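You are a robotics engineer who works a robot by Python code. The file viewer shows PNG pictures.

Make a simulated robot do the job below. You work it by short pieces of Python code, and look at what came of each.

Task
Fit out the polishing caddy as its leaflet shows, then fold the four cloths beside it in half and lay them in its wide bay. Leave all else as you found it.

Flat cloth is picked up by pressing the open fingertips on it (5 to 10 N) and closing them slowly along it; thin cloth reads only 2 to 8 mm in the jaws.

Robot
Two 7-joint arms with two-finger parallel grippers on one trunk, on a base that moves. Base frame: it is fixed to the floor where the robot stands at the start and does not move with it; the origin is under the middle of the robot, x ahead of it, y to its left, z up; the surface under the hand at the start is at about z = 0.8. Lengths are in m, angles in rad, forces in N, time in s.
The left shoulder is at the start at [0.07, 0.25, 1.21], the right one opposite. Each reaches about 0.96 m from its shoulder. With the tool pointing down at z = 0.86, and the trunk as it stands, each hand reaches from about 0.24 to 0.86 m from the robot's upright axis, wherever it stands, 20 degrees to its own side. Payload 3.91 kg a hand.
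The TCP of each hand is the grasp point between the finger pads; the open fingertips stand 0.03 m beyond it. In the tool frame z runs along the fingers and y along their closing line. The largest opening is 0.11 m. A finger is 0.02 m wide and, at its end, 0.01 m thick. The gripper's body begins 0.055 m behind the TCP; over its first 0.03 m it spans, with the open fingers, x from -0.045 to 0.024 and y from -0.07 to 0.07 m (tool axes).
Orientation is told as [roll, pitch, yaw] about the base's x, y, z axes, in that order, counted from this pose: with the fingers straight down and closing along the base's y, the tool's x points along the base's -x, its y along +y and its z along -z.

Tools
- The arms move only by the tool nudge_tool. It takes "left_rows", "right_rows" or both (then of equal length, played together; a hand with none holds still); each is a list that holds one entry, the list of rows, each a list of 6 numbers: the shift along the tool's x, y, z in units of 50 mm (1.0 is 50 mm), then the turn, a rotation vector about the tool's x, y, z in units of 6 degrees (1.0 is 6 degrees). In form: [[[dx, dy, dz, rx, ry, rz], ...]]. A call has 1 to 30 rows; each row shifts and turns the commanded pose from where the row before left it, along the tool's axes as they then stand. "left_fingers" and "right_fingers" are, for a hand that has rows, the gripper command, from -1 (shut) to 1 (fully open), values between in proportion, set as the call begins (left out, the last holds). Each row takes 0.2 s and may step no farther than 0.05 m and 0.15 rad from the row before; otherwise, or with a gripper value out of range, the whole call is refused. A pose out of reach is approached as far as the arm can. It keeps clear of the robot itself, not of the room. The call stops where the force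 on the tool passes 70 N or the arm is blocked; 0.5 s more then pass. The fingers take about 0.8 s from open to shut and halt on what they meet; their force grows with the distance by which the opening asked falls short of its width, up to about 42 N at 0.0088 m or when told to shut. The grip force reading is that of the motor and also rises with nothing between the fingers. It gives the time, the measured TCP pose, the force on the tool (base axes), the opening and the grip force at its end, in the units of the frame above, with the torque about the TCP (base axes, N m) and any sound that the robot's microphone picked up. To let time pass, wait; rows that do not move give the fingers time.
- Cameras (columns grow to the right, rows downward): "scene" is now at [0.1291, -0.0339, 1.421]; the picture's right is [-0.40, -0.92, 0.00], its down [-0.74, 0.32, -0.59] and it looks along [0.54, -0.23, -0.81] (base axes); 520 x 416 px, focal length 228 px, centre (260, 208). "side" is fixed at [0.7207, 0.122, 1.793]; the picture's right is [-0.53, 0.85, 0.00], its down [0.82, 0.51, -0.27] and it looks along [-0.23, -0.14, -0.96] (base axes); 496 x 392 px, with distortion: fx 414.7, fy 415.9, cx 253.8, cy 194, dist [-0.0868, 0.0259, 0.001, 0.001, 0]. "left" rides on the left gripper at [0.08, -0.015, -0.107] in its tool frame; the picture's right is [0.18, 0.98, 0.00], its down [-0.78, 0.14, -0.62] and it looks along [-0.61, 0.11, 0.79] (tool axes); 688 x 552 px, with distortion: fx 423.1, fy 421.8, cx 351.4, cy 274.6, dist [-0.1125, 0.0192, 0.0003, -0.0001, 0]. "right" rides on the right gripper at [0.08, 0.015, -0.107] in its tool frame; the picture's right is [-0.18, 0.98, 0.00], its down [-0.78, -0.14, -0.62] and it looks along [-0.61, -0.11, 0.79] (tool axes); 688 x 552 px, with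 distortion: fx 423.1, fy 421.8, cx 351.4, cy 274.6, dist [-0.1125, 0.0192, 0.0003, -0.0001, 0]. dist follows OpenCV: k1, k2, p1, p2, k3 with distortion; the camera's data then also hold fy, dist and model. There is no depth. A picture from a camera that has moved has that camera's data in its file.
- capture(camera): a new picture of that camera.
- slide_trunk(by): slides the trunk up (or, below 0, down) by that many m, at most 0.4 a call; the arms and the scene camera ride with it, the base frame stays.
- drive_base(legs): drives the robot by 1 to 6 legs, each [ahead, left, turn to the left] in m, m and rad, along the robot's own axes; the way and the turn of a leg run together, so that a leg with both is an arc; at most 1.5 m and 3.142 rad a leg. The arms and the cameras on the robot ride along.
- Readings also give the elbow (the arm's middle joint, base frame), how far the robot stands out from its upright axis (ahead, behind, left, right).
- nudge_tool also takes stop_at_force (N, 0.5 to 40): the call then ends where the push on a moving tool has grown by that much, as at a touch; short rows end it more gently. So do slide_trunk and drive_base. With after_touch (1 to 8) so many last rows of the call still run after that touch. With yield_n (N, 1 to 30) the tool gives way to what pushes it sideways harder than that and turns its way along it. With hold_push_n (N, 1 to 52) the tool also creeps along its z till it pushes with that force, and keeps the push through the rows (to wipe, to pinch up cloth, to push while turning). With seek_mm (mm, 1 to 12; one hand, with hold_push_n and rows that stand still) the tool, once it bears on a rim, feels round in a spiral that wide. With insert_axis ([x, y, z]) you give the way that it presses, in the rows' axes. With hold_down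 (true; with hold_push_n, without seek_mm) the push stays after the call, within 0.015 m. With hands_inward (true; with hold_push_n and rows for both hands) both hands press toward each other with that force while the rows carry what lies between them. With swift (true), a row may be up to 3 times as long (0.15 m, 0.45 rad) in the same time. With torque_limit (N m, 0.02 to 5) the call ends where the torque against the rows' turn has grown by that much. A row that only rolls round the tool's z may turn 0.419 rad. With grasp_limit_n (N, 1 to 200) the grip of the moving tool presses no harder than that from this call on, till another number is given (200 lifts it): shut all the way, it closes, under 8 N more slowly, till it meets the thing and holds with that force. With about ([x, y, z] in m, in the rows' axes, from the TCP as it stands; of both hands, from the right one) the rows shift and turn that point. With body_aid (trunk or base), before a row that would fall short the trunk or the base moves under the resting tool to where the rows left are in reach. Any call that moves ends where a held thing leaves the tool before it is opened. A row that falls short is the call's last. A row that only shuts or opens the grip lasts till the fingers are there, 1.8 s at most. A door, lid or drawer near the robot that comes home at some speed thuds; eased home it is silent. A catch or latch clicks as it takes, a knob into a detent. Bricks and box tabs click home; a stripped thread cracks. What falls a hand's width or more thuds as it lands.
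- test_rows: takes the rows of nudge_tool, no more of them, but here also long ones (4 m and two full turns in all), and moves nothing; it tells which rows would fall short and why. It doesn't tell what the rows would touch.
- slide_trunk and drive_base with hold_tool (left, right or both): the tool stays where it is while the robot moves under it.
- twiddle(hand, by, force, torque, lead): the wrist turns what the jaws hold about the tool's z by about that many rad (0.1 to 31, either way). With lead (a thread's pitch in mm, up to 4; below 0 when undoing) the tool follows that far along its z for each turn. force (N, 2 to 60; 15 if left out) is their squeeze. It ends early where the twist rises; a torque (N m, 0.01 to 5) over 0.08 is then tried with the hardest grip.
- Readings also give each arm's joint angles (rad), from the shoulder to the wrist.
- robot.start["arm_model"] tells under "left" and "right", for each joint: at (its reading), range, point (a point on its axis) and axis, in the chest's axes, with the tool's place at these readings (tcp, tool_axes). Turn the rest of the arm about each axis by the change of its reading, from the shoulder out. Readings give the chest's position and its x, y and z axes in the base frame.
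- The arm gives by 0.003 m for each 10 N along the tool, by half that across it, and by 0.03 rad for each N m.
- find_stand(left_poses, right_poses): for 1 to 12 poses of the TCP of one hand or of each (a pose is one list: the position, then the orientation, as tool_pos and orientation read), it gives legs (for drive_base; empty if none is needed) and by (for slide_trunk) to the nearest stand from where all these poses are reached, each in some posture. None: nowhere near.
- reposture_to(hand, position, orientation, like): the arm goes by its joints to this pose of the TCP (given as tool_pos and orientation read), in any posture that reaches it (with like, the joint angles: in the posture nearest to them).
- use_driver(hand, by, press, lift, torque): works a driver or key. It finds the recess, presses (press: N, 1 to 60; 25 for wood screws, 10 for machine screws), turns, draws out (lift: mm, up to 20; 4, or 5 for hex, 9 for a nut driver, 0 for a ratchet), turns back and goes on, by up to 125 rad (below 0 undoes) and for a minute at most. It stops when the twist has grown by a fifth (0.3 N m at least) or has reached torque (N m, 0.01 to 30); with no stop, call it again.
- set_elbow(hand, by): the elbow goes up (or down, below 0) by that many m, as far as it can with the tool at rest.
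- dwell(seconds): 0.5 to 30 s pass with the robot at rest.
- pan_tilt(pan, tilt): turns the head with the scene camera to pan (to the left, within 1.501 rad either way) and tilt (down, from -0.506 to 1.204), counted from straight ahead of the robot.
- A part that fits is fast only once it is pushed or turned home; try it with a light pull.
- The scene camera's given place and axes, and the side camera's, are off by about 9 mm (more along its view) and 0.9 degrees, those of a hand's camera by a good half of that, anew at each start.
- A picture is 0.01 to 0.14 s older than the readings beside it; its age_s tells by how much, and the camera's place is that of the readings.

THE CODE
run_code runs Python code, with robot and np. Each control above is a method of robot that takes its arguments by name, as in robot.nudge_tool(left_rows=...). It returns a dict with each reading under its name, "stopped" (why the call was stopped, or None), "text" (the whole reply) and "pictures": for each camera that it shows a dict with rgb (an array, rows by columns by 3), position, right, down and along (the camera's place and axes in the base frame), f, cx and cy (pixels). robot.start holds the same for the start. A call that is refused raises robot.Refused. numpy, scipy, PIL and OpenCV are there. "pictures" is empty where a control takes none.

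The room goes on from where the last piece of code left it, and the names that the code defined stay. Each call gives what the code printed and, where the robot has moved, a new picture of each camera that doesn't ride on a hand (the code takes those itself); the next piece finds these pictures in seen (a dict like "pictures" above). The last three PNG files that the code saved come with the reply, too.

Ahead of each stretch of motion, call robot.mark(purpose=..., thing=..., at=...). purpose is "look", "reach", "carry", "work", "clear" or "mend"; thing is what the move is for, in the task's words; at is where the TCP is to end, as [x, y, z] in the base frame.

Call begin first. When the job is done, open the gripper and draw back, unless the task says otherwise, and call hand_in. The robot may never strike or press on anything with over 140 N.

Request:
begin()

```text
The code runs in /workdir/runs/start0.
clock: 0.0
left_tool_pos: [0.6502, 0.0673, 1.0548]
left_orientation: [0.0, 0.007, 0.002]
left_contact_force: [0.0, 0.0, 0.0]
left_moment: [0.0, 0.0, 0.0]
left_finger_gap: 0.1098
left_grasp_force: 0.0
left_joint angles: [1.532, 0.375, -1.414, 1.44, 1.518, -1.709, 1.059]
left_elbow: [0.449, 0.378, 1.198]
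right_tool_pos: [0.4021, -0.4371, 1.012]
right_orientation: [-0.007, 0.004, -0.005]
right_contact_force: [0.0, 0.0, 0.0]
right_moment: [0.0, 0.0, 0.0]
right_finger_gap: 0.1098
right_grasp_force: 0.1
right_joint angles: [0.387, 1.522, -0.379, 2.227, -1.607, 1.613, -2.463]
right_elbow: [0.097, -0.649, 1.1921]
trunk travel left (down, up): [-0.645, 0.295]
robot x, y, heading: [0.002, 0.0053, -0.004]
stands out: [0.7, 0.29, 0.45, 0.73]
chest position: [0.0041, -0.0017, 1.2096]
chest axes: [[1.0, 0.0001, -0.0035], [-0.0001, 1.0, 0.0014], [0.0035, -0.0014, 1.0]]
head pan, tilt: [-0.407, 0.939]
at 0 s; pictures: scene, side
```

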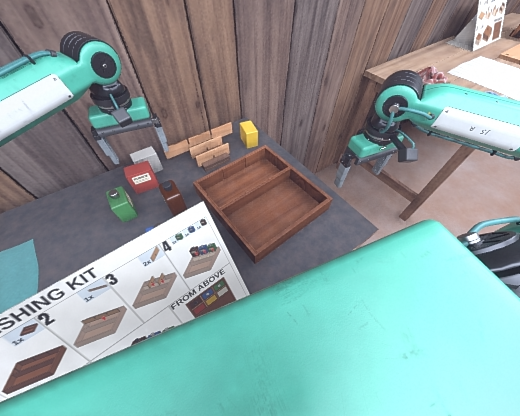

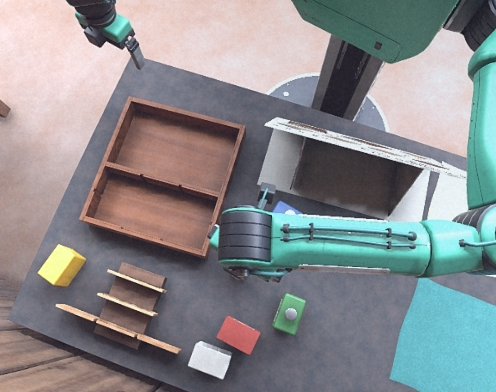

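```python
from PIL import Image
import json
print(robot.start.keys())
for k,v in robot.start.items():
    if k not in('pictures','text'): print(k,v)
def save(p,name,s=1,box=None):
    im=Image.fromarray(p['rgb'] if isinstance(p,dict) else p)
    if box: im=im.crop(box)
    if s!=1: im=im.resize((int(im.width*s),int(im.height*s)),Image.LANCZOS)
    im.save(name)
P={}
for c in ['scene','left','right']:
    r=robot.capture(camera=c)
    P[c]=r['pictures'][c]
    print({k:v for k,v in P[c].items() if k!='rgb'})
save(P['scene'],'scene.png',3)
save(P['left'],'left.png',2)
save(P['right'],'right.png',2)
```

```text
dict_keys(['stopped', 'text', 'clock', 'left_tool_pos', 'left_orientation', 'left_contact_force', 'left_moment', 'left_finger_gap', 'left_grasp_force', 'left_joint angles', 'left_elbow', 'right_tool_pos', 'right_orientation', 'right_contact_force', 'right_moment', 'right_finger_gap', 'right_grasp_force', 'right_joint angles', 'right_elbow', 'trunk travel left (down, up)', 'robot x, y, heading', 'stands out', 'chest position', 'chest axes', 'head pan, tilt', 'pictures', 'arm_model'])
stopped None
clock 0.0
left_tool_pos [0.6502, 0.0673, 1.0548]
left_orientation [0.0, 0.007, 0.002]
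left_contact_force [0.0, 0.0, 0.0]
left_moment [0.0, 0.0, 0.0]
left_finger_gap 0.1098
left_grasp_force 0.0
left_joint angles [1.532, 0.375, -1.414, 1.44, 1.518, -1.709, 1.059]
left_elbow [0.449, 0.378, 1.198]
right_tool_pos [0.4021, -0.4371, 1.012]
right_orientation [-0.007, 0.004, -0.005]
right_contact_force [0.0, 0.0, 0.0]
right_moment [0.0, 0.0, 0.0]
right_finger_gap 0.1098
right_grasp_force 0.1
right_joint angles [0.387, 1.522, -0.379, 2.227, -1.607, 1.613, -2.463]
right_elbow [0.097, -0.649, 1.1921]
trunk travel left (down, up) [-0.645, 0.295]
robot x, y, heading [0.002, 0.0053, -0.004]
stands out [0.7, 0.29, 0.45, 0.73]
chest position [0.0041, -0.0017, 1.2096]
chest axes [[1.0, 0.0001, -0.0035], [-0.0001, 1.0, 0.0014], [0.0035, -0.0014, 1.0]]
head pan, tilt [-0.407, 0.939]
arm_model {'left': {'at': [1.53153, 0.37542, -1.41389, 1.43902, 1.51809, -1.70798, 1.05924], 'range': [[-1.15192, 2.96706], [-0.40143, 2.56563], [-2.56563, 2.56563], [0.03491, 2.51327], [-2.86234, 2.86234], [-2.00713, 2.00713], [-3.00197, 3.00197]], 'point': [[0.0658, 0.1761, 0.0003], [0.0658, 0.2517, 0.0002], [0.1774, 0.2957, -0.0038], [0.4451, 0.3799, -0.0104], [0.5201, 0.2875, 0.005], [0.6425, 0.0705, 0.0399], [0.6426, 0.0703, -0.0151]], 'axis': [[0.0, -1.0, 0.0014], [0.0357, 0.0014, 0.9994], [-0.9298, -0.3666, 0.0338], [0.0219, -0.1467, -0.9889], [-0.4865, 0.8626, -0.1388], [-0.8711, -0.4912, 0.0004], [-0.0007, 0.002, 1.0]], 'slides': [False, False, False, False, False, False, False], 'tcp': [0.6427, 0.0701, -0.1501], 'tool_axes': [[-1.0, -0.002, -0.0007], [-0.002, 1.0, -0.002], [0.0007, -0.002, -1.0]]}, 'right': {'at': [0.38729, 1.52158, -0.37856, 2.22704, -1.60815, 1.61199, -2.46318], 'range': [[-1.15192, 2.96706], [-0.40143, 2.56563], [-2.56563, 2.56563], [0.03491, 2.51327], [-2.86234, 2.86234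], [-2.00713, 2.00713], [-3.00197, 3.00197]], 'point': [[0.0658, -0.1727, 0.0008], [0.0658, -0.2483, 0.0009], [0.0681, -0.3682, -0.0044], [0.0933, -0.6475, -0.0165], [0.1982, -0.5892, -0.0127], [0.3947, -0.4323, -0.0034], [0.3948, -0.4329, -0.0584]], 'axis': [[0.0, -1.0, 0.0014], [-0.9246, -0.0005, -0.3809], [0.0187, -0.9989, -0.0441], [-0.0117, -0.0443, 0.9989], [0.7807, 0.6238, 0.0368], [-0.6239, 0.7814, -0.01], [0.0029, -0.0105, -0.9999]], 'slides': [False, False, False, False, False, False, False], 'tcp': [0.3952, -0.4343, -0.1934], 'tool_axes': [[-1.0, 0.0046, -0.0029], [0.0047, 0.9999, -0.0105], [0.0029, -0.0105, -0.9999]]}}
{'position': array([ 0.1291, -0.0339,  1.421 ]), 'right': array([-3.958e-01, -9.183e-01,  1.000e-04]), 'down': array([-0.7434,  0.3203, -0.5872]), 'along': array([ 0.5392, -0.2325, -0.8095]), 'f': 227.9, 'cx': 260.0, 'cy': 208.0, 'age_s': 0.038}
{'position': array([0.5711, 0.0513, 1.1624]), 'right': array([-0.1807,  0.9835,  0.002 ]), 'down': array([0.779 , 0.1418, 0.6108]), 'along': array([ 0.6004,  0.1119, -0.7918]), 'f': 423.1, 'cx': 351.4, 'cy': 274.6, 'fy': 421.8, 'dist': array([-1.125e-01,  1.920e-02,  3.000e-04, -1.000e-04,  0.000e+00]), 'model': 'radial', 'age_s': 0.028}
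{'position': array([ 0.321 , -0.422 ,  1.1199]), 'right': array([ 0.182 ,  0.9832, -0.0082]), 'down': array([ 0.7774, -0.1388,  0.6136]), 'along': array([ 0.6022, -0.118 , -0.7897]), 'f': 423.1, 'cx': 351.4, 'cy': 274.6, 'fy': 421.8, 'dist': array([-1.125e-01,  1.920e-02,  3.000e-04, -1.000e-04,  0.000e+00]), 'model': 'radial', 'age_s': 0.026}
at 0 s; pictures: scene.png, left.png, right.png
```

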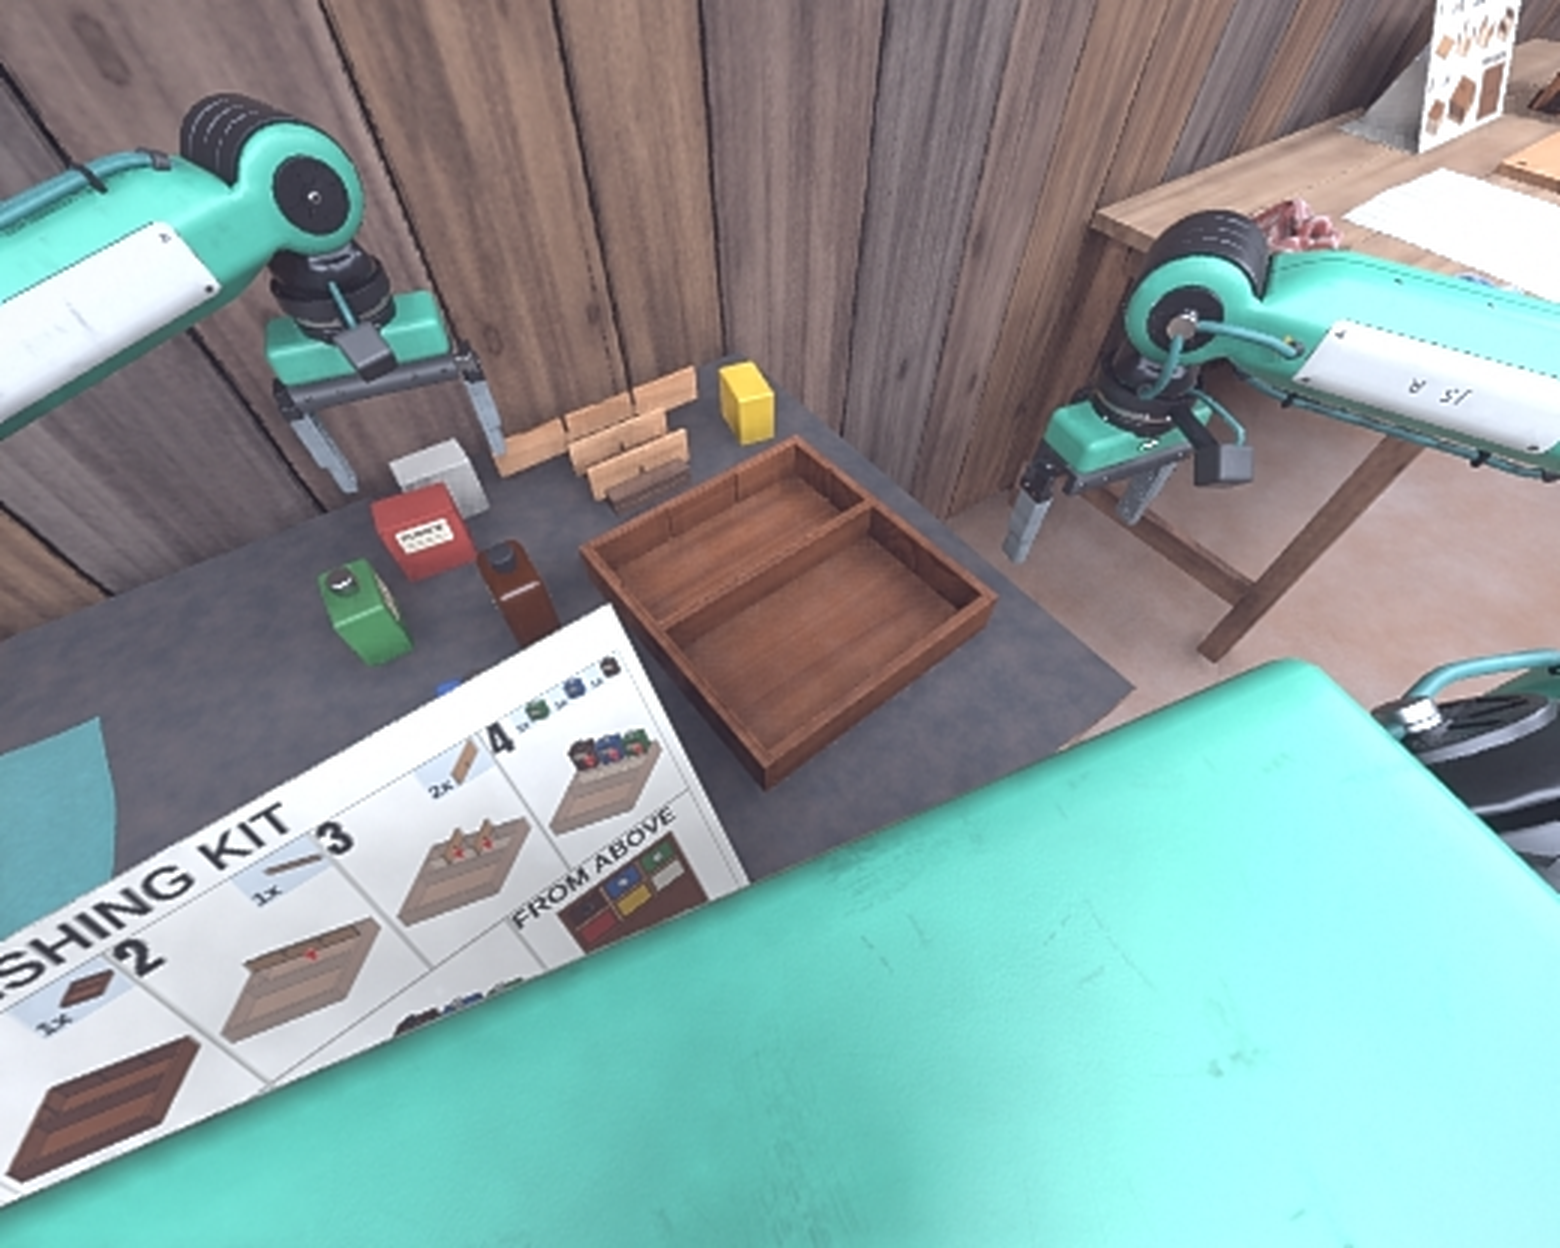

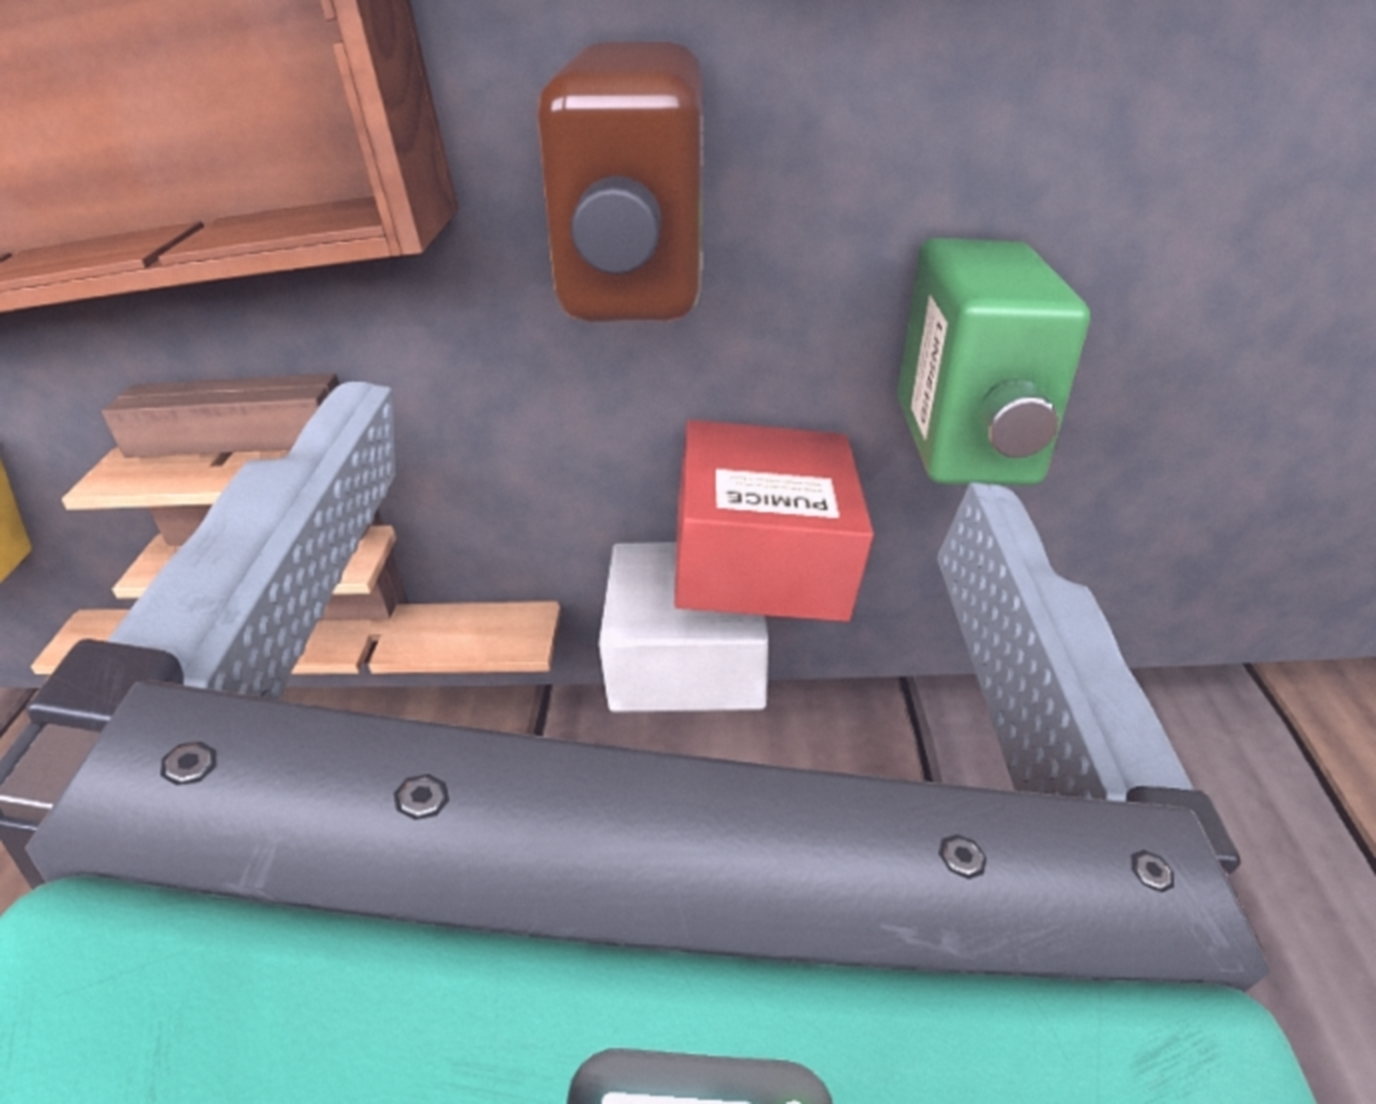

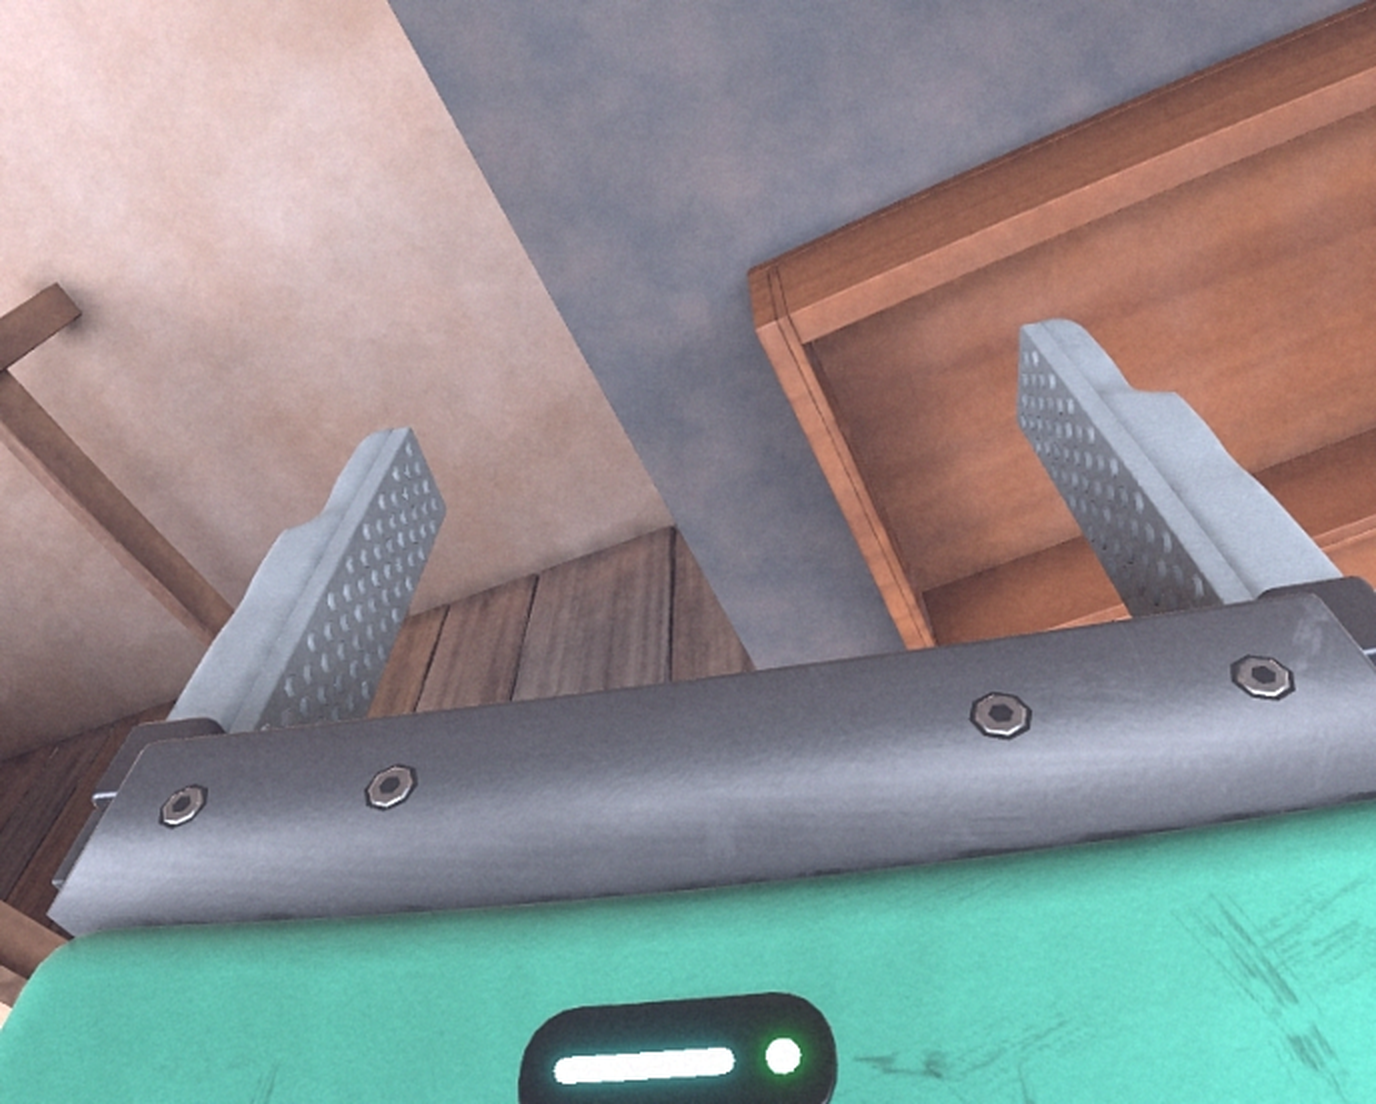

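```python
r=robot.capture(camera='side'); P['side']=r['pictures']['side']
print({k:v for k,v in P['side'].items() if k!='rgb'})
save(P['side'],'side.png',3.5)
save(P['scene'],'leaf.png',6,(0,190,270,410))
```

```text
{'position': array([0.7207, 0.122 , 1.793 ]), 'right': array([-0.5251,  0.8511,  0.    ]), 'down': array([ 0.8205,  0.5062, -0.2656]), 'along': array([-0.2261, -0.1395, -0.9641]), 'f': 414.7, 'cx': 253.8, 'cy': 194.0, 'fy': 415.9, 'dist': array([-0.0868,  0.0259,  0.001 ,  0.001 ,  0.    ]), 'model': 'radial', 'age_s': 0.038}
at 0 s; pictures: side.png, leaf.png
```

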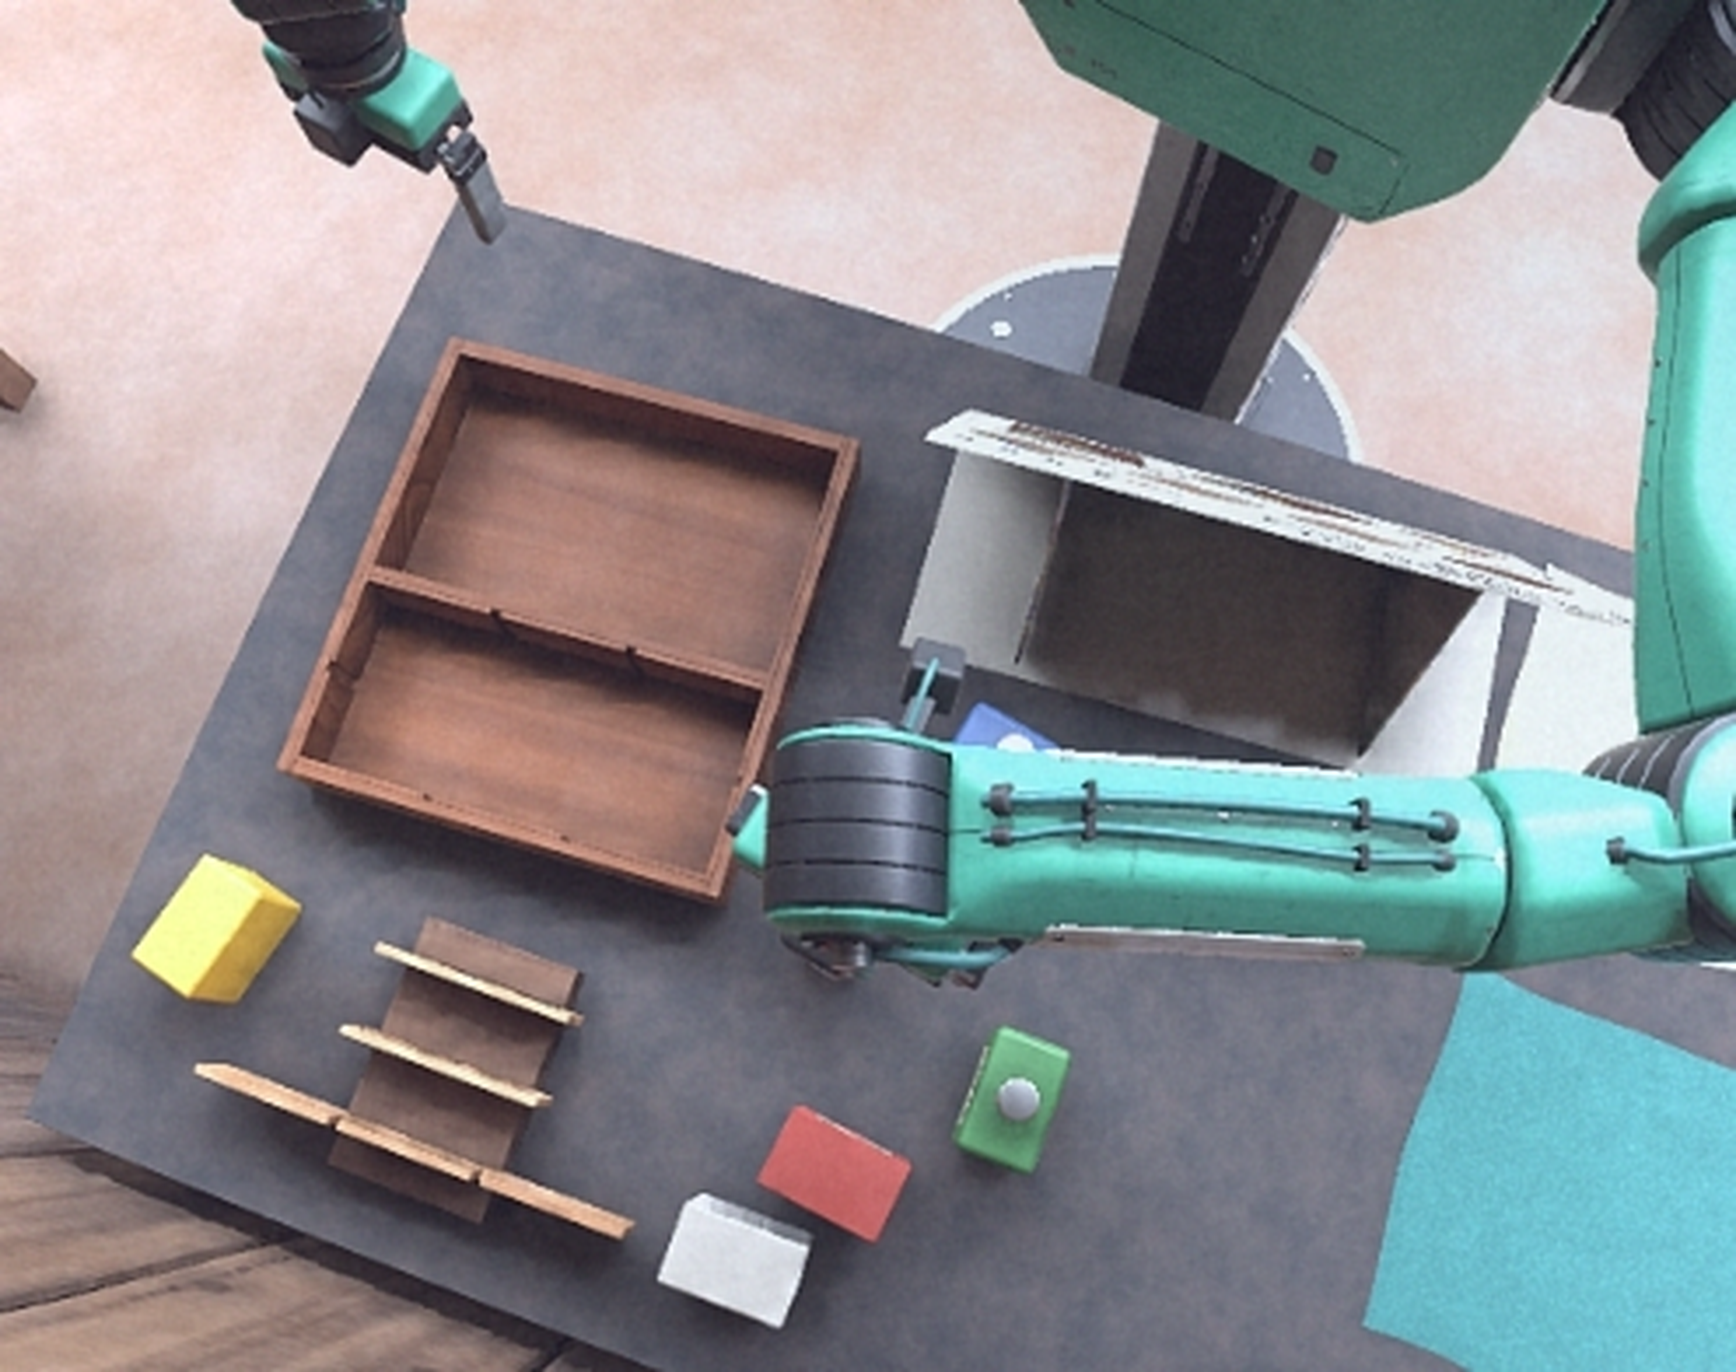

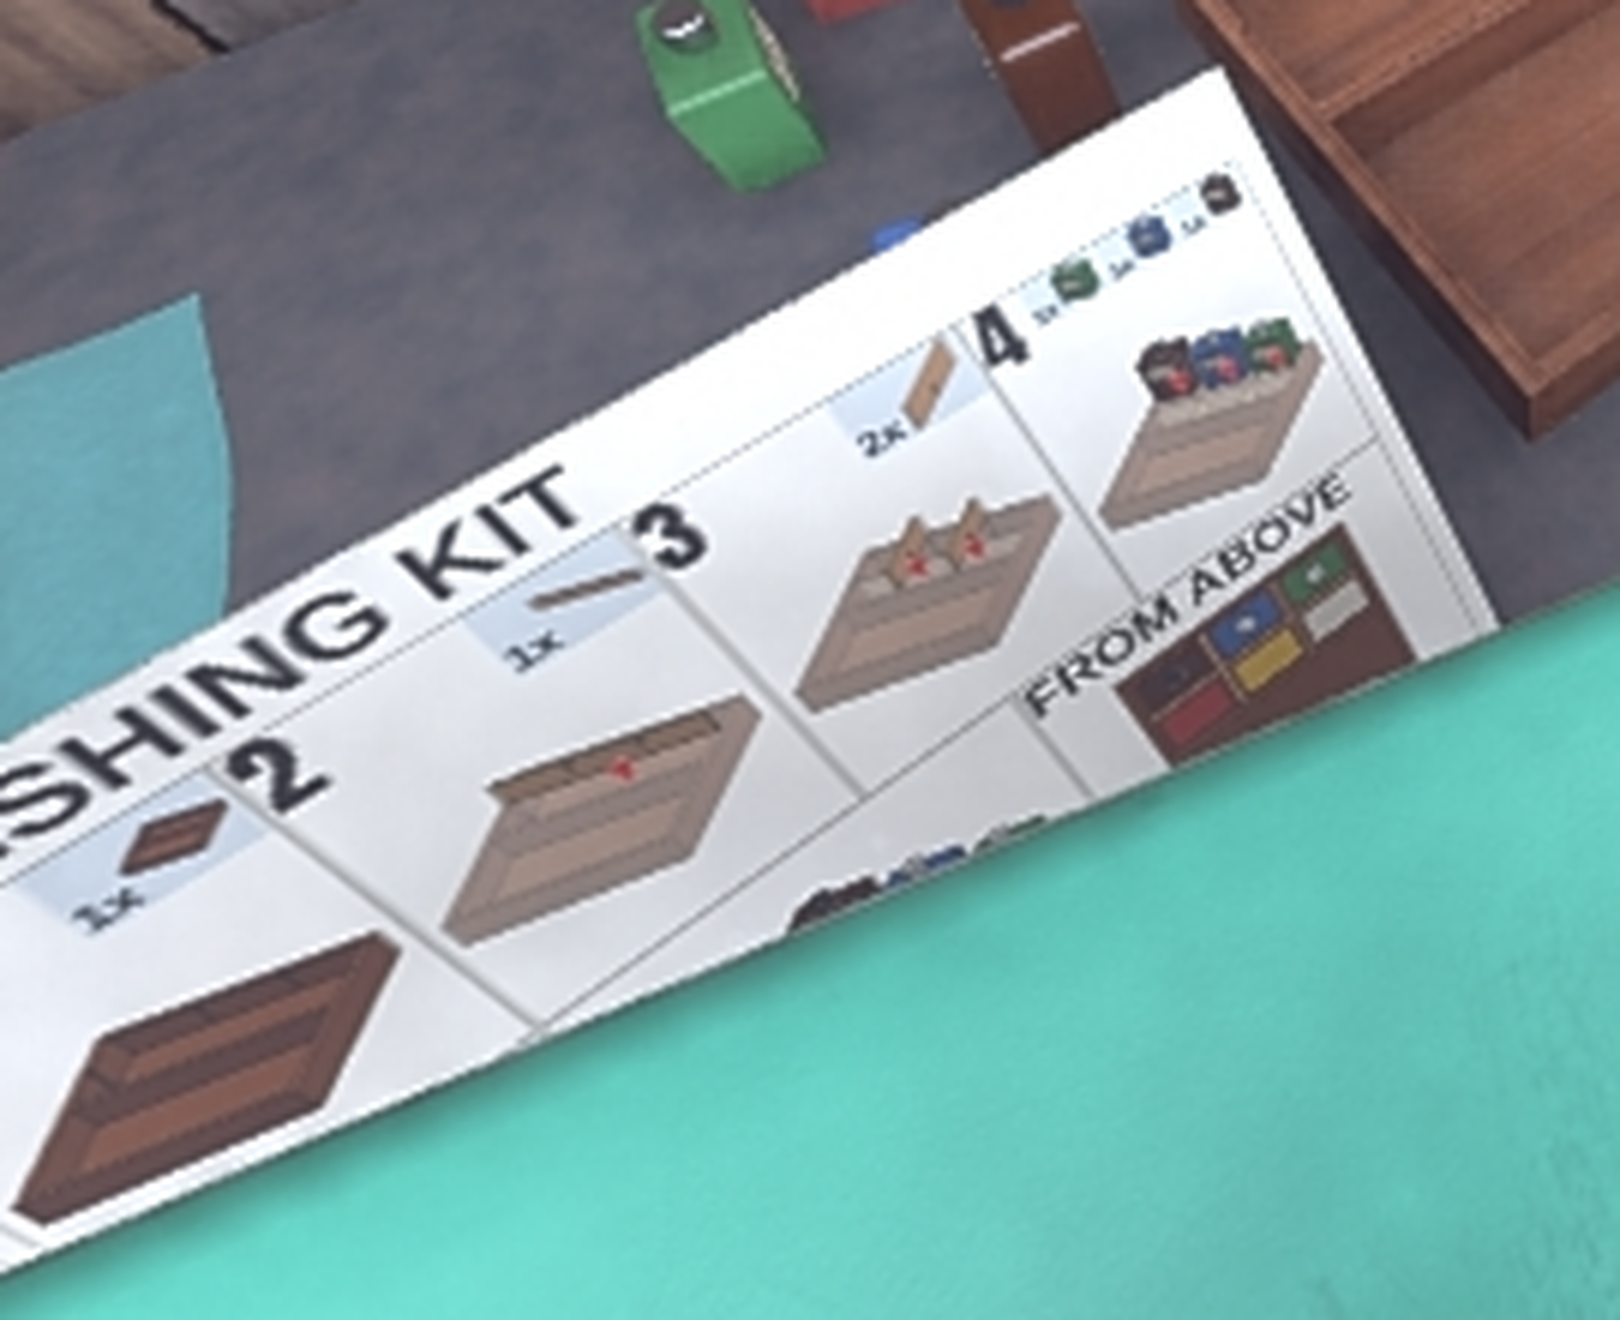

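```python
import cv2
from scipy.spatial.transform import Rotation as Rot
np.set_printoptions(precision=4,suppress=True,linewidth=150)
def Kd(p):
    K=np.array([[p['f'],0,p['cx']],[0,p.get('fy',p['f']),p['cy']],[0,0,1.]])
    return K,np.array(p.get('dist',np.zeros(5)),float)
def Rc(p):
    M=np.stack([p['right'],p['down'],p['along']],1).astype(float)
    u,s,vt=np.linalg.svd(M); return u@vt
def ray(p,uv):
    K,d=Kd(p)
    n=cv2.undistortPointsIter(np.array([[uv]],float),K,d,None,None,(3,50,1e-9))[0,0]
    v=Rc(p)@np.array([n[0],n[1],1.]); return v/np.linalg.norm(v)
def onz(p,uv,z):
    v=ray(p,uv); o=np.array(p['position']); return o+v*(z-o[2])/v[2]
def proj(p,X):
    X=np.atleast_2d(np.array(X,float)); K,d=Kd(p)
    Xc=(X-np.array(p['position']))@Rc(p)
    uv,_=cv2.projectPoints(Xc,np.zeros(3),np.zeros(3),K,d); return uv[:,0]
def tri(*obs):
    A=np.zeros((3,3));b=np.zeros(3);L=[]
    for p,uv in obs:
        v=ray(p,uv);o=np.array(p['position']);M=np.eye(3)-np.outer(v,v);A+=M;b+=M@o;L.append((M,o))
    X=np.linalg.solve(A,b); return X,np.array([np.linalg.norm(M@(X-o)) for M,o in L])
def S(u,v,s): return ((u+.5)/s-.5,(v+.5)/s-.5)
P0=dict(P)
# caddy top corners
for n,a,b in [('near right',(997,596),(452,338)),('near left',(766,768),(860,440)),('far left',(580,549),(720,897)),('far right',(795,434),(277,768))]:
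    print(n,tri((P['scene'],S(*a,3)),(P['side'],S(*b,3.5))))
print('table corner',tri((P['scene'],S(1135,688,3)),(P['side'],S(463,192,3.5))))
print('leaflet tr',tri((P['scene'],S(611,603,3)),(P['side'],S(924,437,3.5))))
print('cloth corner',tri((P['scene'],S(99,716,3)),(P['side'],S(1364,1325,3.5))))
robot.mark(purpose='look',thing='the leaflet and the four cloths',at=[0.65,0.067,1.055])
r=robot.pan_tilt(pan=0.7,tilt=0.9)
print(r['text'])
P['scene2']=robot.capture(camera='scene')['pictures']['scene']
save(P['scene2'],'scene.png',3)
```

```text
near right (array([ 0.4493, -0.4189,  0.8573]), array([0.0002, 0.0002]))
near left (array([ 0.3649, -0.1215,  0.8608]), array([0.0003, 0.0003]))
far left (array([ 0.682 , -0.0311,  0.8631]), array([0.0015, 0.0015]))
far right (array([ 0.7675, -0.328 ,  0.863 ]), array([0.0005, 0.0005]))
table corner (array([ 0.3217, -0.526 ,  0.7951]), array([0.0003, 0.0003]))
leaflet tr (array([ 0.4243, -0.0396,  1.068 ]), array([0.0007, 0.0007]))
cloth corner (array([0.6941, 0.4577, 0.8204]), array([0.0002, 0.0002]))
clock: 1.7
left_tool_pos: [0.6502, 0.0672, 1.055]
left_orientation: [0.002, 0.007, 0.002]
left_contact_force: [0.2, -0.3, -0.3]
left_moment: [0.03, 0.03, 0.0]
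left_finger_gap: 0.1098
left_grasp_force: 0.1
left_joint angles: [1.532, 0.375, -1.414, 1.438, 1.518, -1.709, 1.059]
left_elbow: [0.449, 0.378, 1.198]
right_tool_pos: [0.4017, -0.4371, 1.0119]
right_orientation: [-0.007, 0.005, -0.005]
right_contact_force: [0.0, 0.5, 0.3]
right_moment: [-0.07, 0.0, 0.0]
right_finger_gap: 0.1098
right_grasp_force: 0.0
right_joint angles: [0.386, 1.524, -0.379, 2.227, -1.606, 1.609, -2.464]
right_elbow: [0.0967, -0.6489, 1.1929]
trunk travel left (down, up): [-0.645, 0.295]
robot x, y, heading: [0.002, 0.0053, -0.004]
stands out: [0.7, 0.29, 0.45, 0.73]
chest position: [0.0041, -0.0017, 1.2096]
chest axes: [[1.0, 0.0001, -0.0035], [-0.0001, 1.0, 0.0014], [0.0035, -0.0014, 1.0]]
head pan, tilt: [0.698, 0.899]
at 2 s; pictures: scene, side, scene.png
```

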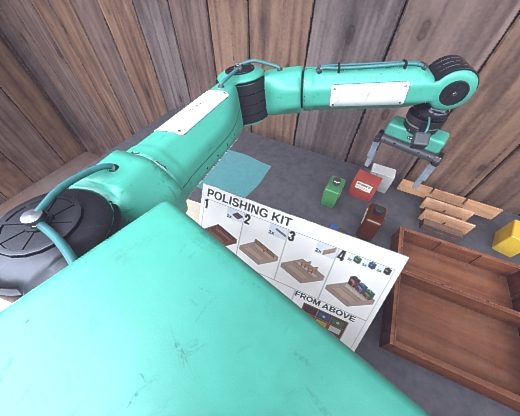

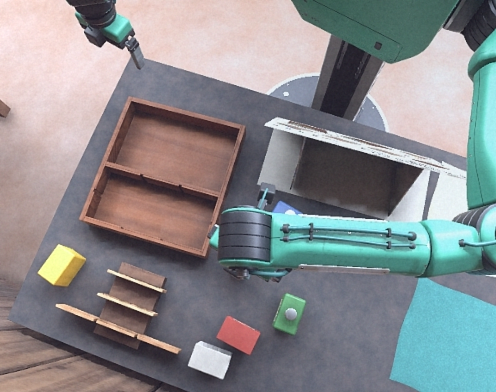

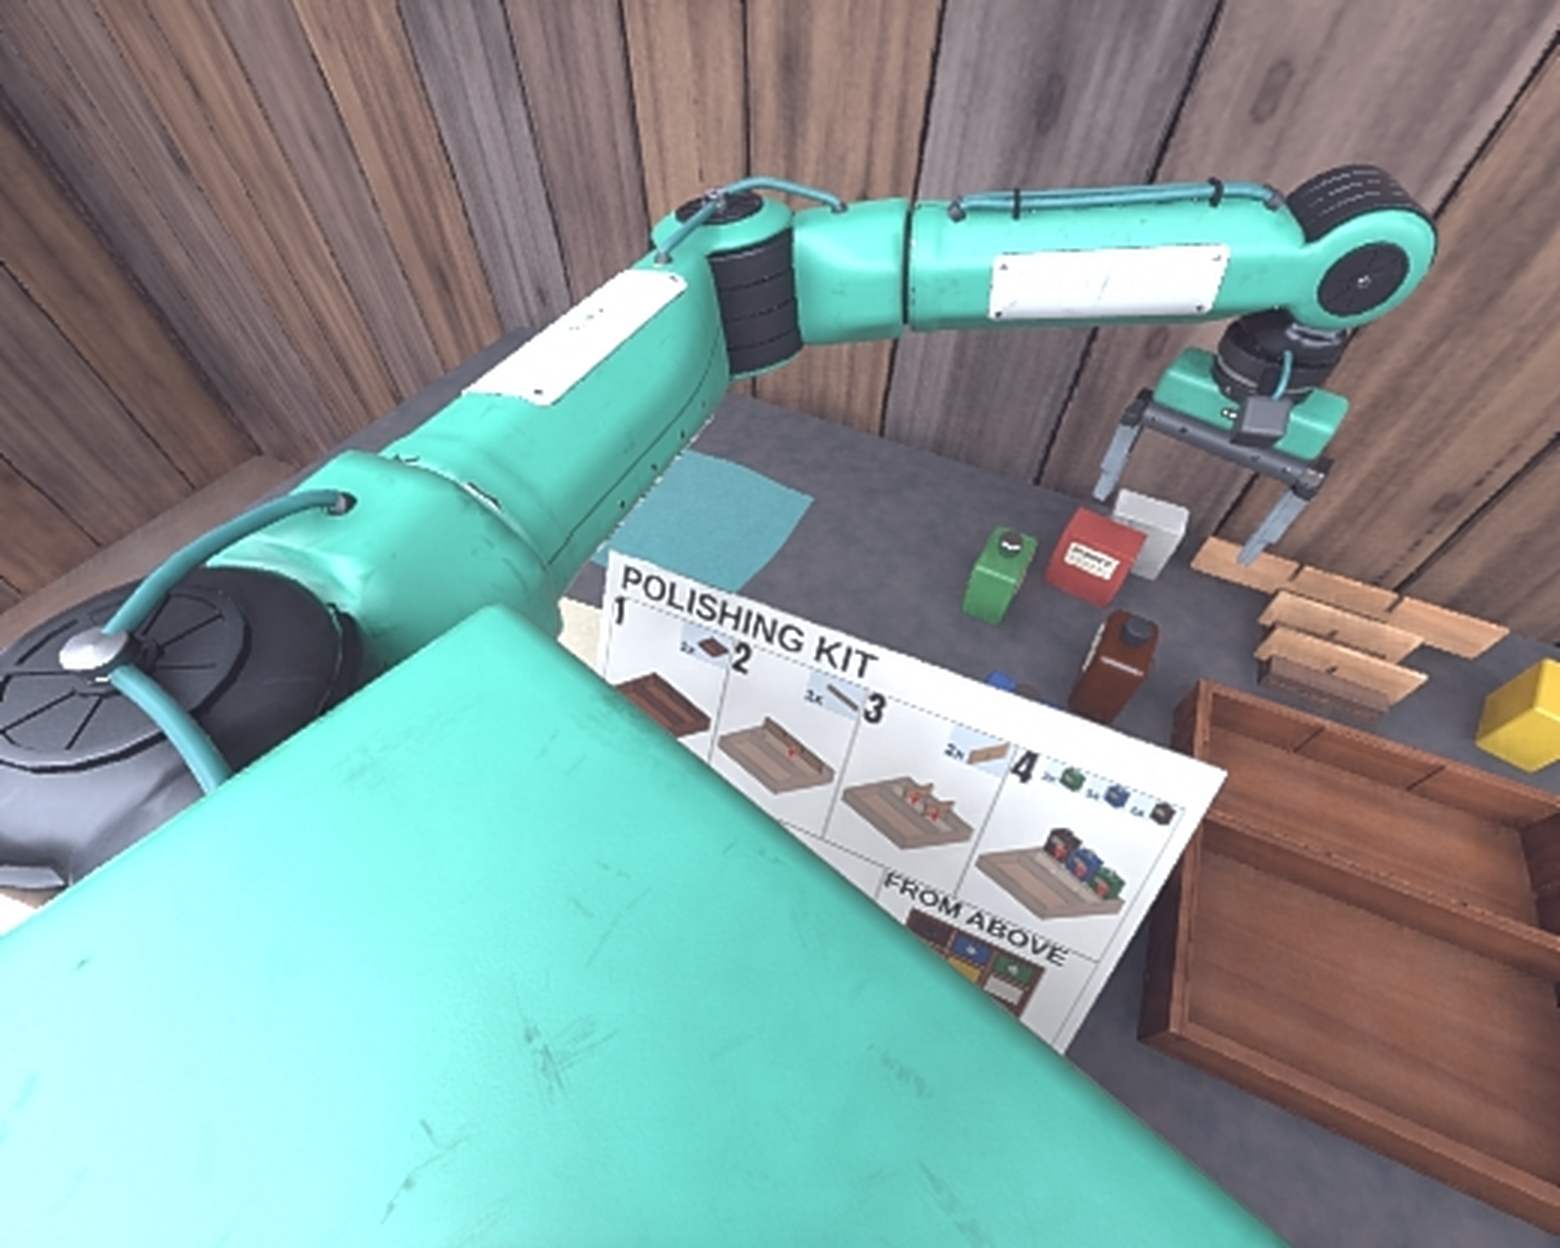

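```python
sd=P['side'];sc=P['scene'];lf=P['left']
def Z(p,u,v,s,z): return onz(p,S(u,v,s),z)
print('table near edge',Z(sd,463,192,3.5,.8),Z(sd,1630,553,3.5,.8))
print('table far right',Z(sd,30,1112,3.5,.8),Z(sd,650,1370,3.5,.8))
for n,a,b in [('long left top',(494,441),(630,1235)),('long right top',(694,366),(197,1070)),
 ('s2 left',(568,446),(548,1102)),('s2 right',(663,406),(341,1031)),('s1 left',(586,469),(580,1020)),('s1 right',(685,429),(375,948)),
 ('green cap',(342,580),(1018,1099)),('red near-left top',(384,537),(910,1165)),('red near-right top',(457,512),(803,1106)),
 ('white far-left top',(389,462),(780,1327)),('white far-right top',(457,439),(658,1280)),('yellow top far right',(753,362),(133,958))]:
    print(n,tri((sc,S(*a,3)),(sd,S(*b,3.5))))
print('column',Z(sd,1093,378,3.5,.8),Z(sd,1235,418,3.5,.8))
print('leaflet TL',tri((P['scene2'],S(610,548,3)),(sd,S(1632,625,3.5))))
print('leaflet TR',tri((P['scene2'],S(1227,772,3)),(sd,S(924,437,3.5)),(sc,S(611,603,3))))
print('leaflet BR',Z(sd,970,410,3.5,.8), 'BL',Z(sd,1545,565,3.5,.8),'stand',Z(sd,900,645,3.5,.8),Z(sd,1480,765,3.5,.8))
print('chest edge ray',ray(sc,S(780,870,3)),ray(sc,S(300,1070,3)))
print('brown cap',tri((sc,S(502,553,3)),(lf,S(616,229,2)),(P['scene2'],S(1139,628,3))))
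print('green cap',tri((sc,S(342,580,3)),(lf,S(1023,427,2)),(sd,S(1018,1099,3.5))))
```

```text
table near edge [ 0.3236 -0.5232  0.8   ] [0.1154 0.3951 0.8   ]
table far right [ 1.0518 -0.3596  0.8   ] [0.9563 0.0871 0.8   ]
long left top (array([0.8822, 0.0296, 0.8773]), array([0.008, 0.008]))
long right top (array([ 0.9498, -0.2543,  0.8668]), array([0.0031, 0.0031]))
s2 left (array([ 0.8447, -0.0544,  0.8721]), array([0.0049, 0.0049]))
s2 right (array([ 0.8799, -0.1885,  0.8685]), array([0.0023, 0.0023]))
s1 left (array([ 0.7929, -0.0648,  0.8739]), array([0.0045, 0.0045]))
s1 right (array([ 0.8265, -0.2009,  0.8668]), array([0.0018, 0.0018]))
green cap (array([0.6911, 0.1915, 0.9064]), array([0.0011, 0.0011]))
red near-left top (array([0.7574, 0.1567, 0.8873]), array([0.0019, 0.0019]))
red near-right top (array([0.7625, 0.0819, 0.8889]), array([0.0041, 0.0041]))
white far-left top (array([0.8748, 0.1399, 0.8914]), array([0.0017, 0.0017]))
white far-right top (array([0.892 , 0.0638, 0.8868]), array([0.0028, 0.0028]))
yellow top far right (array([ 0.9158, -0.3292,  0.8744]), array([0.0023, 0.0023]))
column [ 0.2055 -0.0149  0.8   ] [0.1775 0.0923 0.8   ]
leaflet TL (array([0.3086, 0.3514, 1.0745]), array([0.016, 0.016]))
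leaflet TR (array([ 0.4234, -0.0366,  1.0637]), array([0.0078, 0.0032, 0.0052]))
leaflet BR [ 0.2776 -0.0805  0.8   ] BL [0.1588 0.3436 0.8   ] stand [ 0.4618 -0.029   0.8   ] [0.3212 0.3663 0.8   ]
chest edge ray [ 0.2574 -0.1095 -0.9601] [ 0.241   0.4491 -0.8604]
brown cap (array([0.6481, 0.0432, 0.9152]), array([0.007 , 0.0031, 0.0089]))
green cap (array([0.6919, 0.1908, 0.905 ]), array([0.0007, 0.0023, 0.0023]))
at 2 s; pictures: none, as the robot has not moved
```

```python
print(P['scene2']['position'])
for z in (0.9,1.0,1.1,1.2): print(z,Z(sd,1058,70,3.5,z),Z(sd,1365,220,3.5,z))
robot.mark(purpose='look',thing='the leaflet',at=[0.65,0.067,1.055])
r=robot.pan_tilt(pan=0.1,tilt=1.2)
P['scene3']=robot.capture(camera='scene')['pictures']['scene']
print(P['scene3']['position'])
save(P['scene3'],'scene.png',3)
```

```text
[0.1189 0.0518 1.4245]
0.9 [ 0.0512 -0.1458  0.9   ] [0.0446 0.1027 0.9   ]
1.0 [ 0.1261 -0.1158  1.    ] [0.1203 0.1049 1.    ]
1.1 [ 0.2011 -0.0858  1.1   ] [0.196  0.1071 1.1   ]
1.2 [ 0.2761 -0.0558  1.2   ] [0.2717 0.1092 1.2   ]
[0.1151 0.0042 1.4026]
at 3 s; pictures: scene, side, scene.png
```

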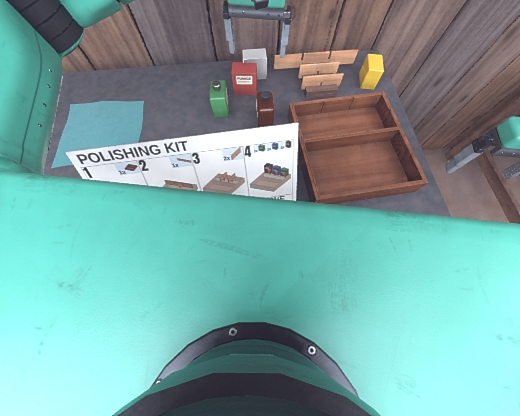

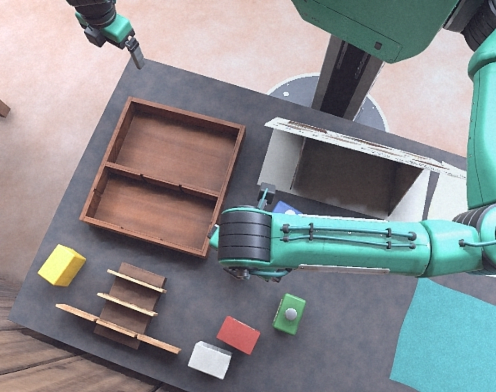

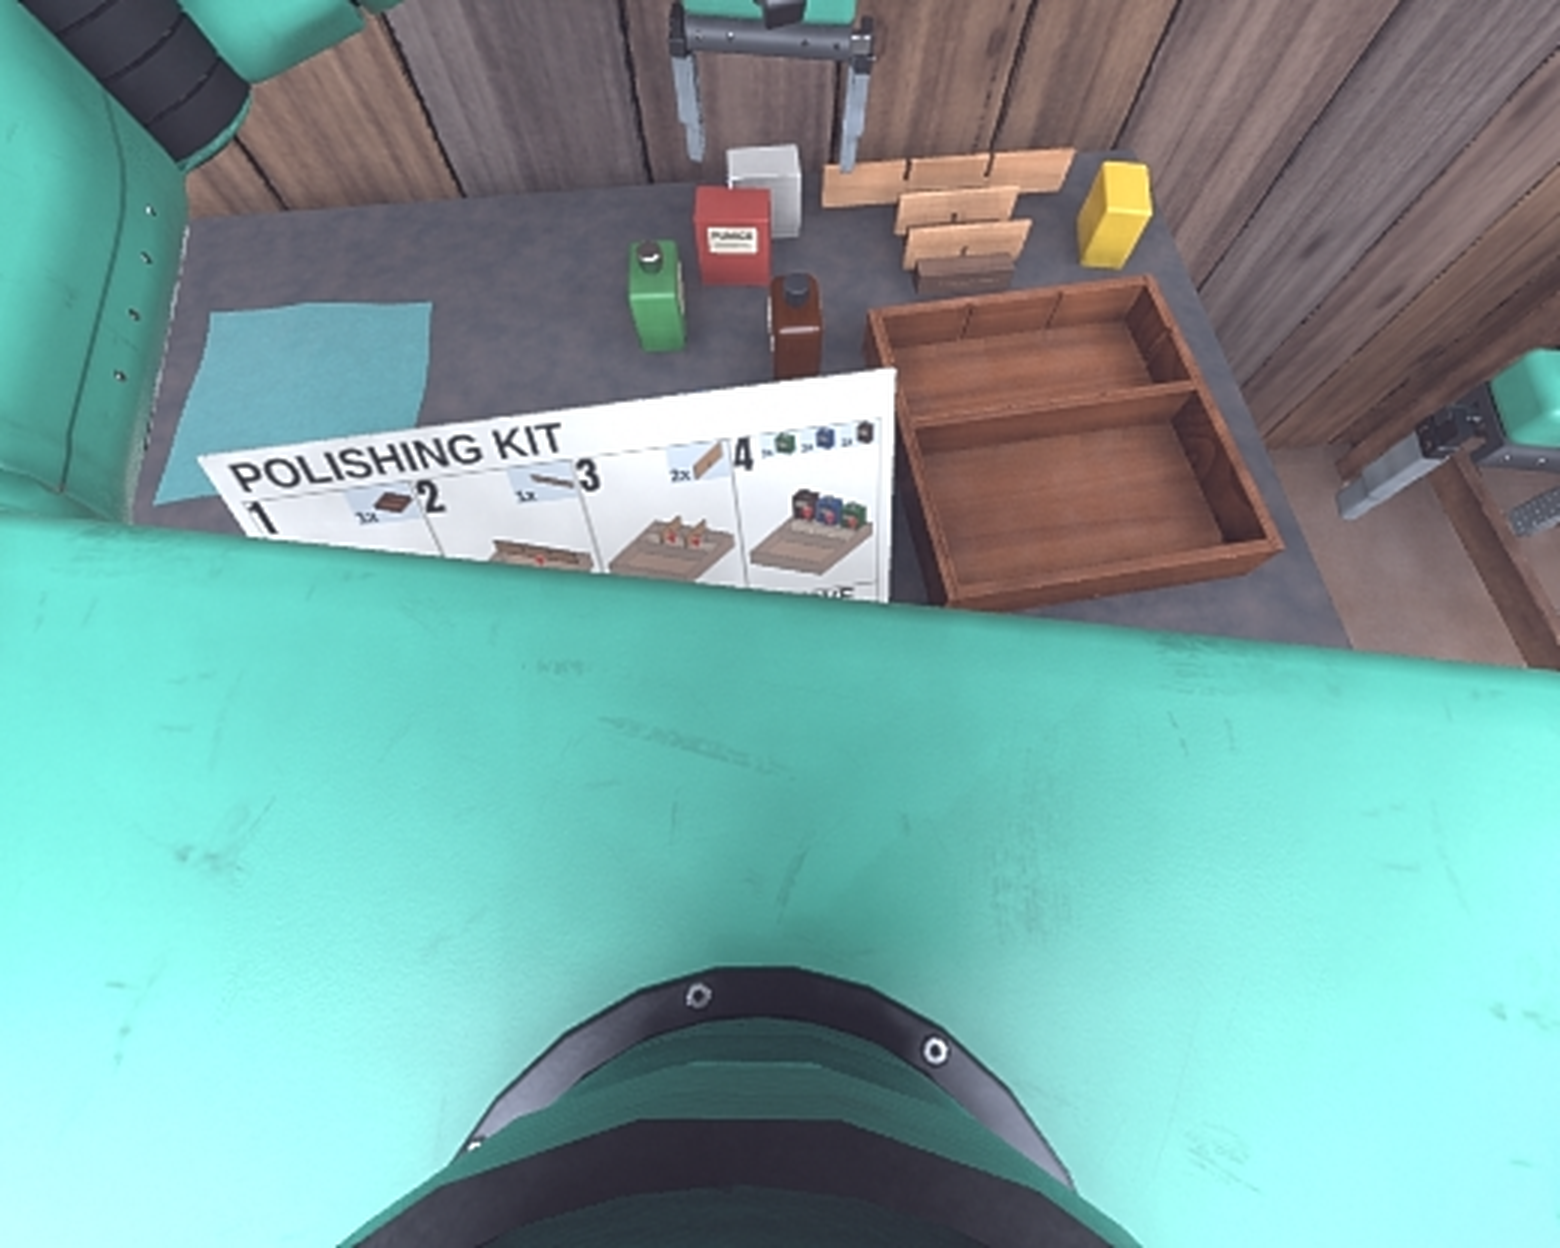

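```python
robot.mark(purpose='look',thing='the leaflet',at=[0.65,0.067,1.055])
r=robot.pan_tilt(pan=0.1,tilt=0.72)
def capn(c,n=4):
    ps=[robot.capture(camera=c)['pictures'][c] for i in range(n)]
    p=dict(ps[-1]); p['rgb']=np.mean([q['rgb'].astype(float) for q in ps],0).round().astype(np.uint8); return p
P['scene4']=capn('scene')
print(P['scene4']['position'])
save(P['scene4'],'scene.png',3)
def ortho(p,o,ex,ey,w,h,res):
    # o: top-left corner; ex, ey: unit vectors for columns and rows
    us,vs=np.meshgrid(np.arange(int(w/res)),np.arange(int(h/res)))
    X=np.array(o)[None,:]+us.reshape(-1,1)*res*np.array(ex)+vs.reshape(-1,1)*res*np.array(ey)
    K,d=Kd(p); Xc=(X-np.array(p['position']))@Rc(p)
    x=Xc[:,0]/Xc[:,2];y=Xc[:,1]/Xc[:,2];r2=x*x+y*y
    k=1+d[0]*r2+d[1]*r2**2+d[4]*r2**3
    xd=x*k+2*d[2]*x*y+d[3]*(r2+2*x*x); yd=y*k+d[2]*(r2+2*y*y)+2*d[3]*x*y
    u=K[0,0]*xd+K[0,2];v=K[1,1]*yd+K[1,2]
    bad=(Xc[:,2]<=0)|(r2>4); u[bad]=-10
    return cv2.remap(p['rgb'],u.reshape(us.shape).astype(np.float32),v.reshape(us.shape).astype(np.float32),cv2.INTER_CUBIC)
TR=np.array([0.4243,-0.0396,1.068]);BR=np.array([0.2776,-0.0805,0.8]);ex=np.array([0.27,-0.963,0]);ey=(BR-TR)/np.linalg.norm(BR-TR)
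save(ortho(P['scene4'],TR-0.46*ex-0.02*ey,ex,ey,0.49,0.35,0.0003),'leaf.png')
```

```text
[0.1483 0.0073 1.4403]
at 4 s; pictures: scene, side, scene.png, leaf.png
```

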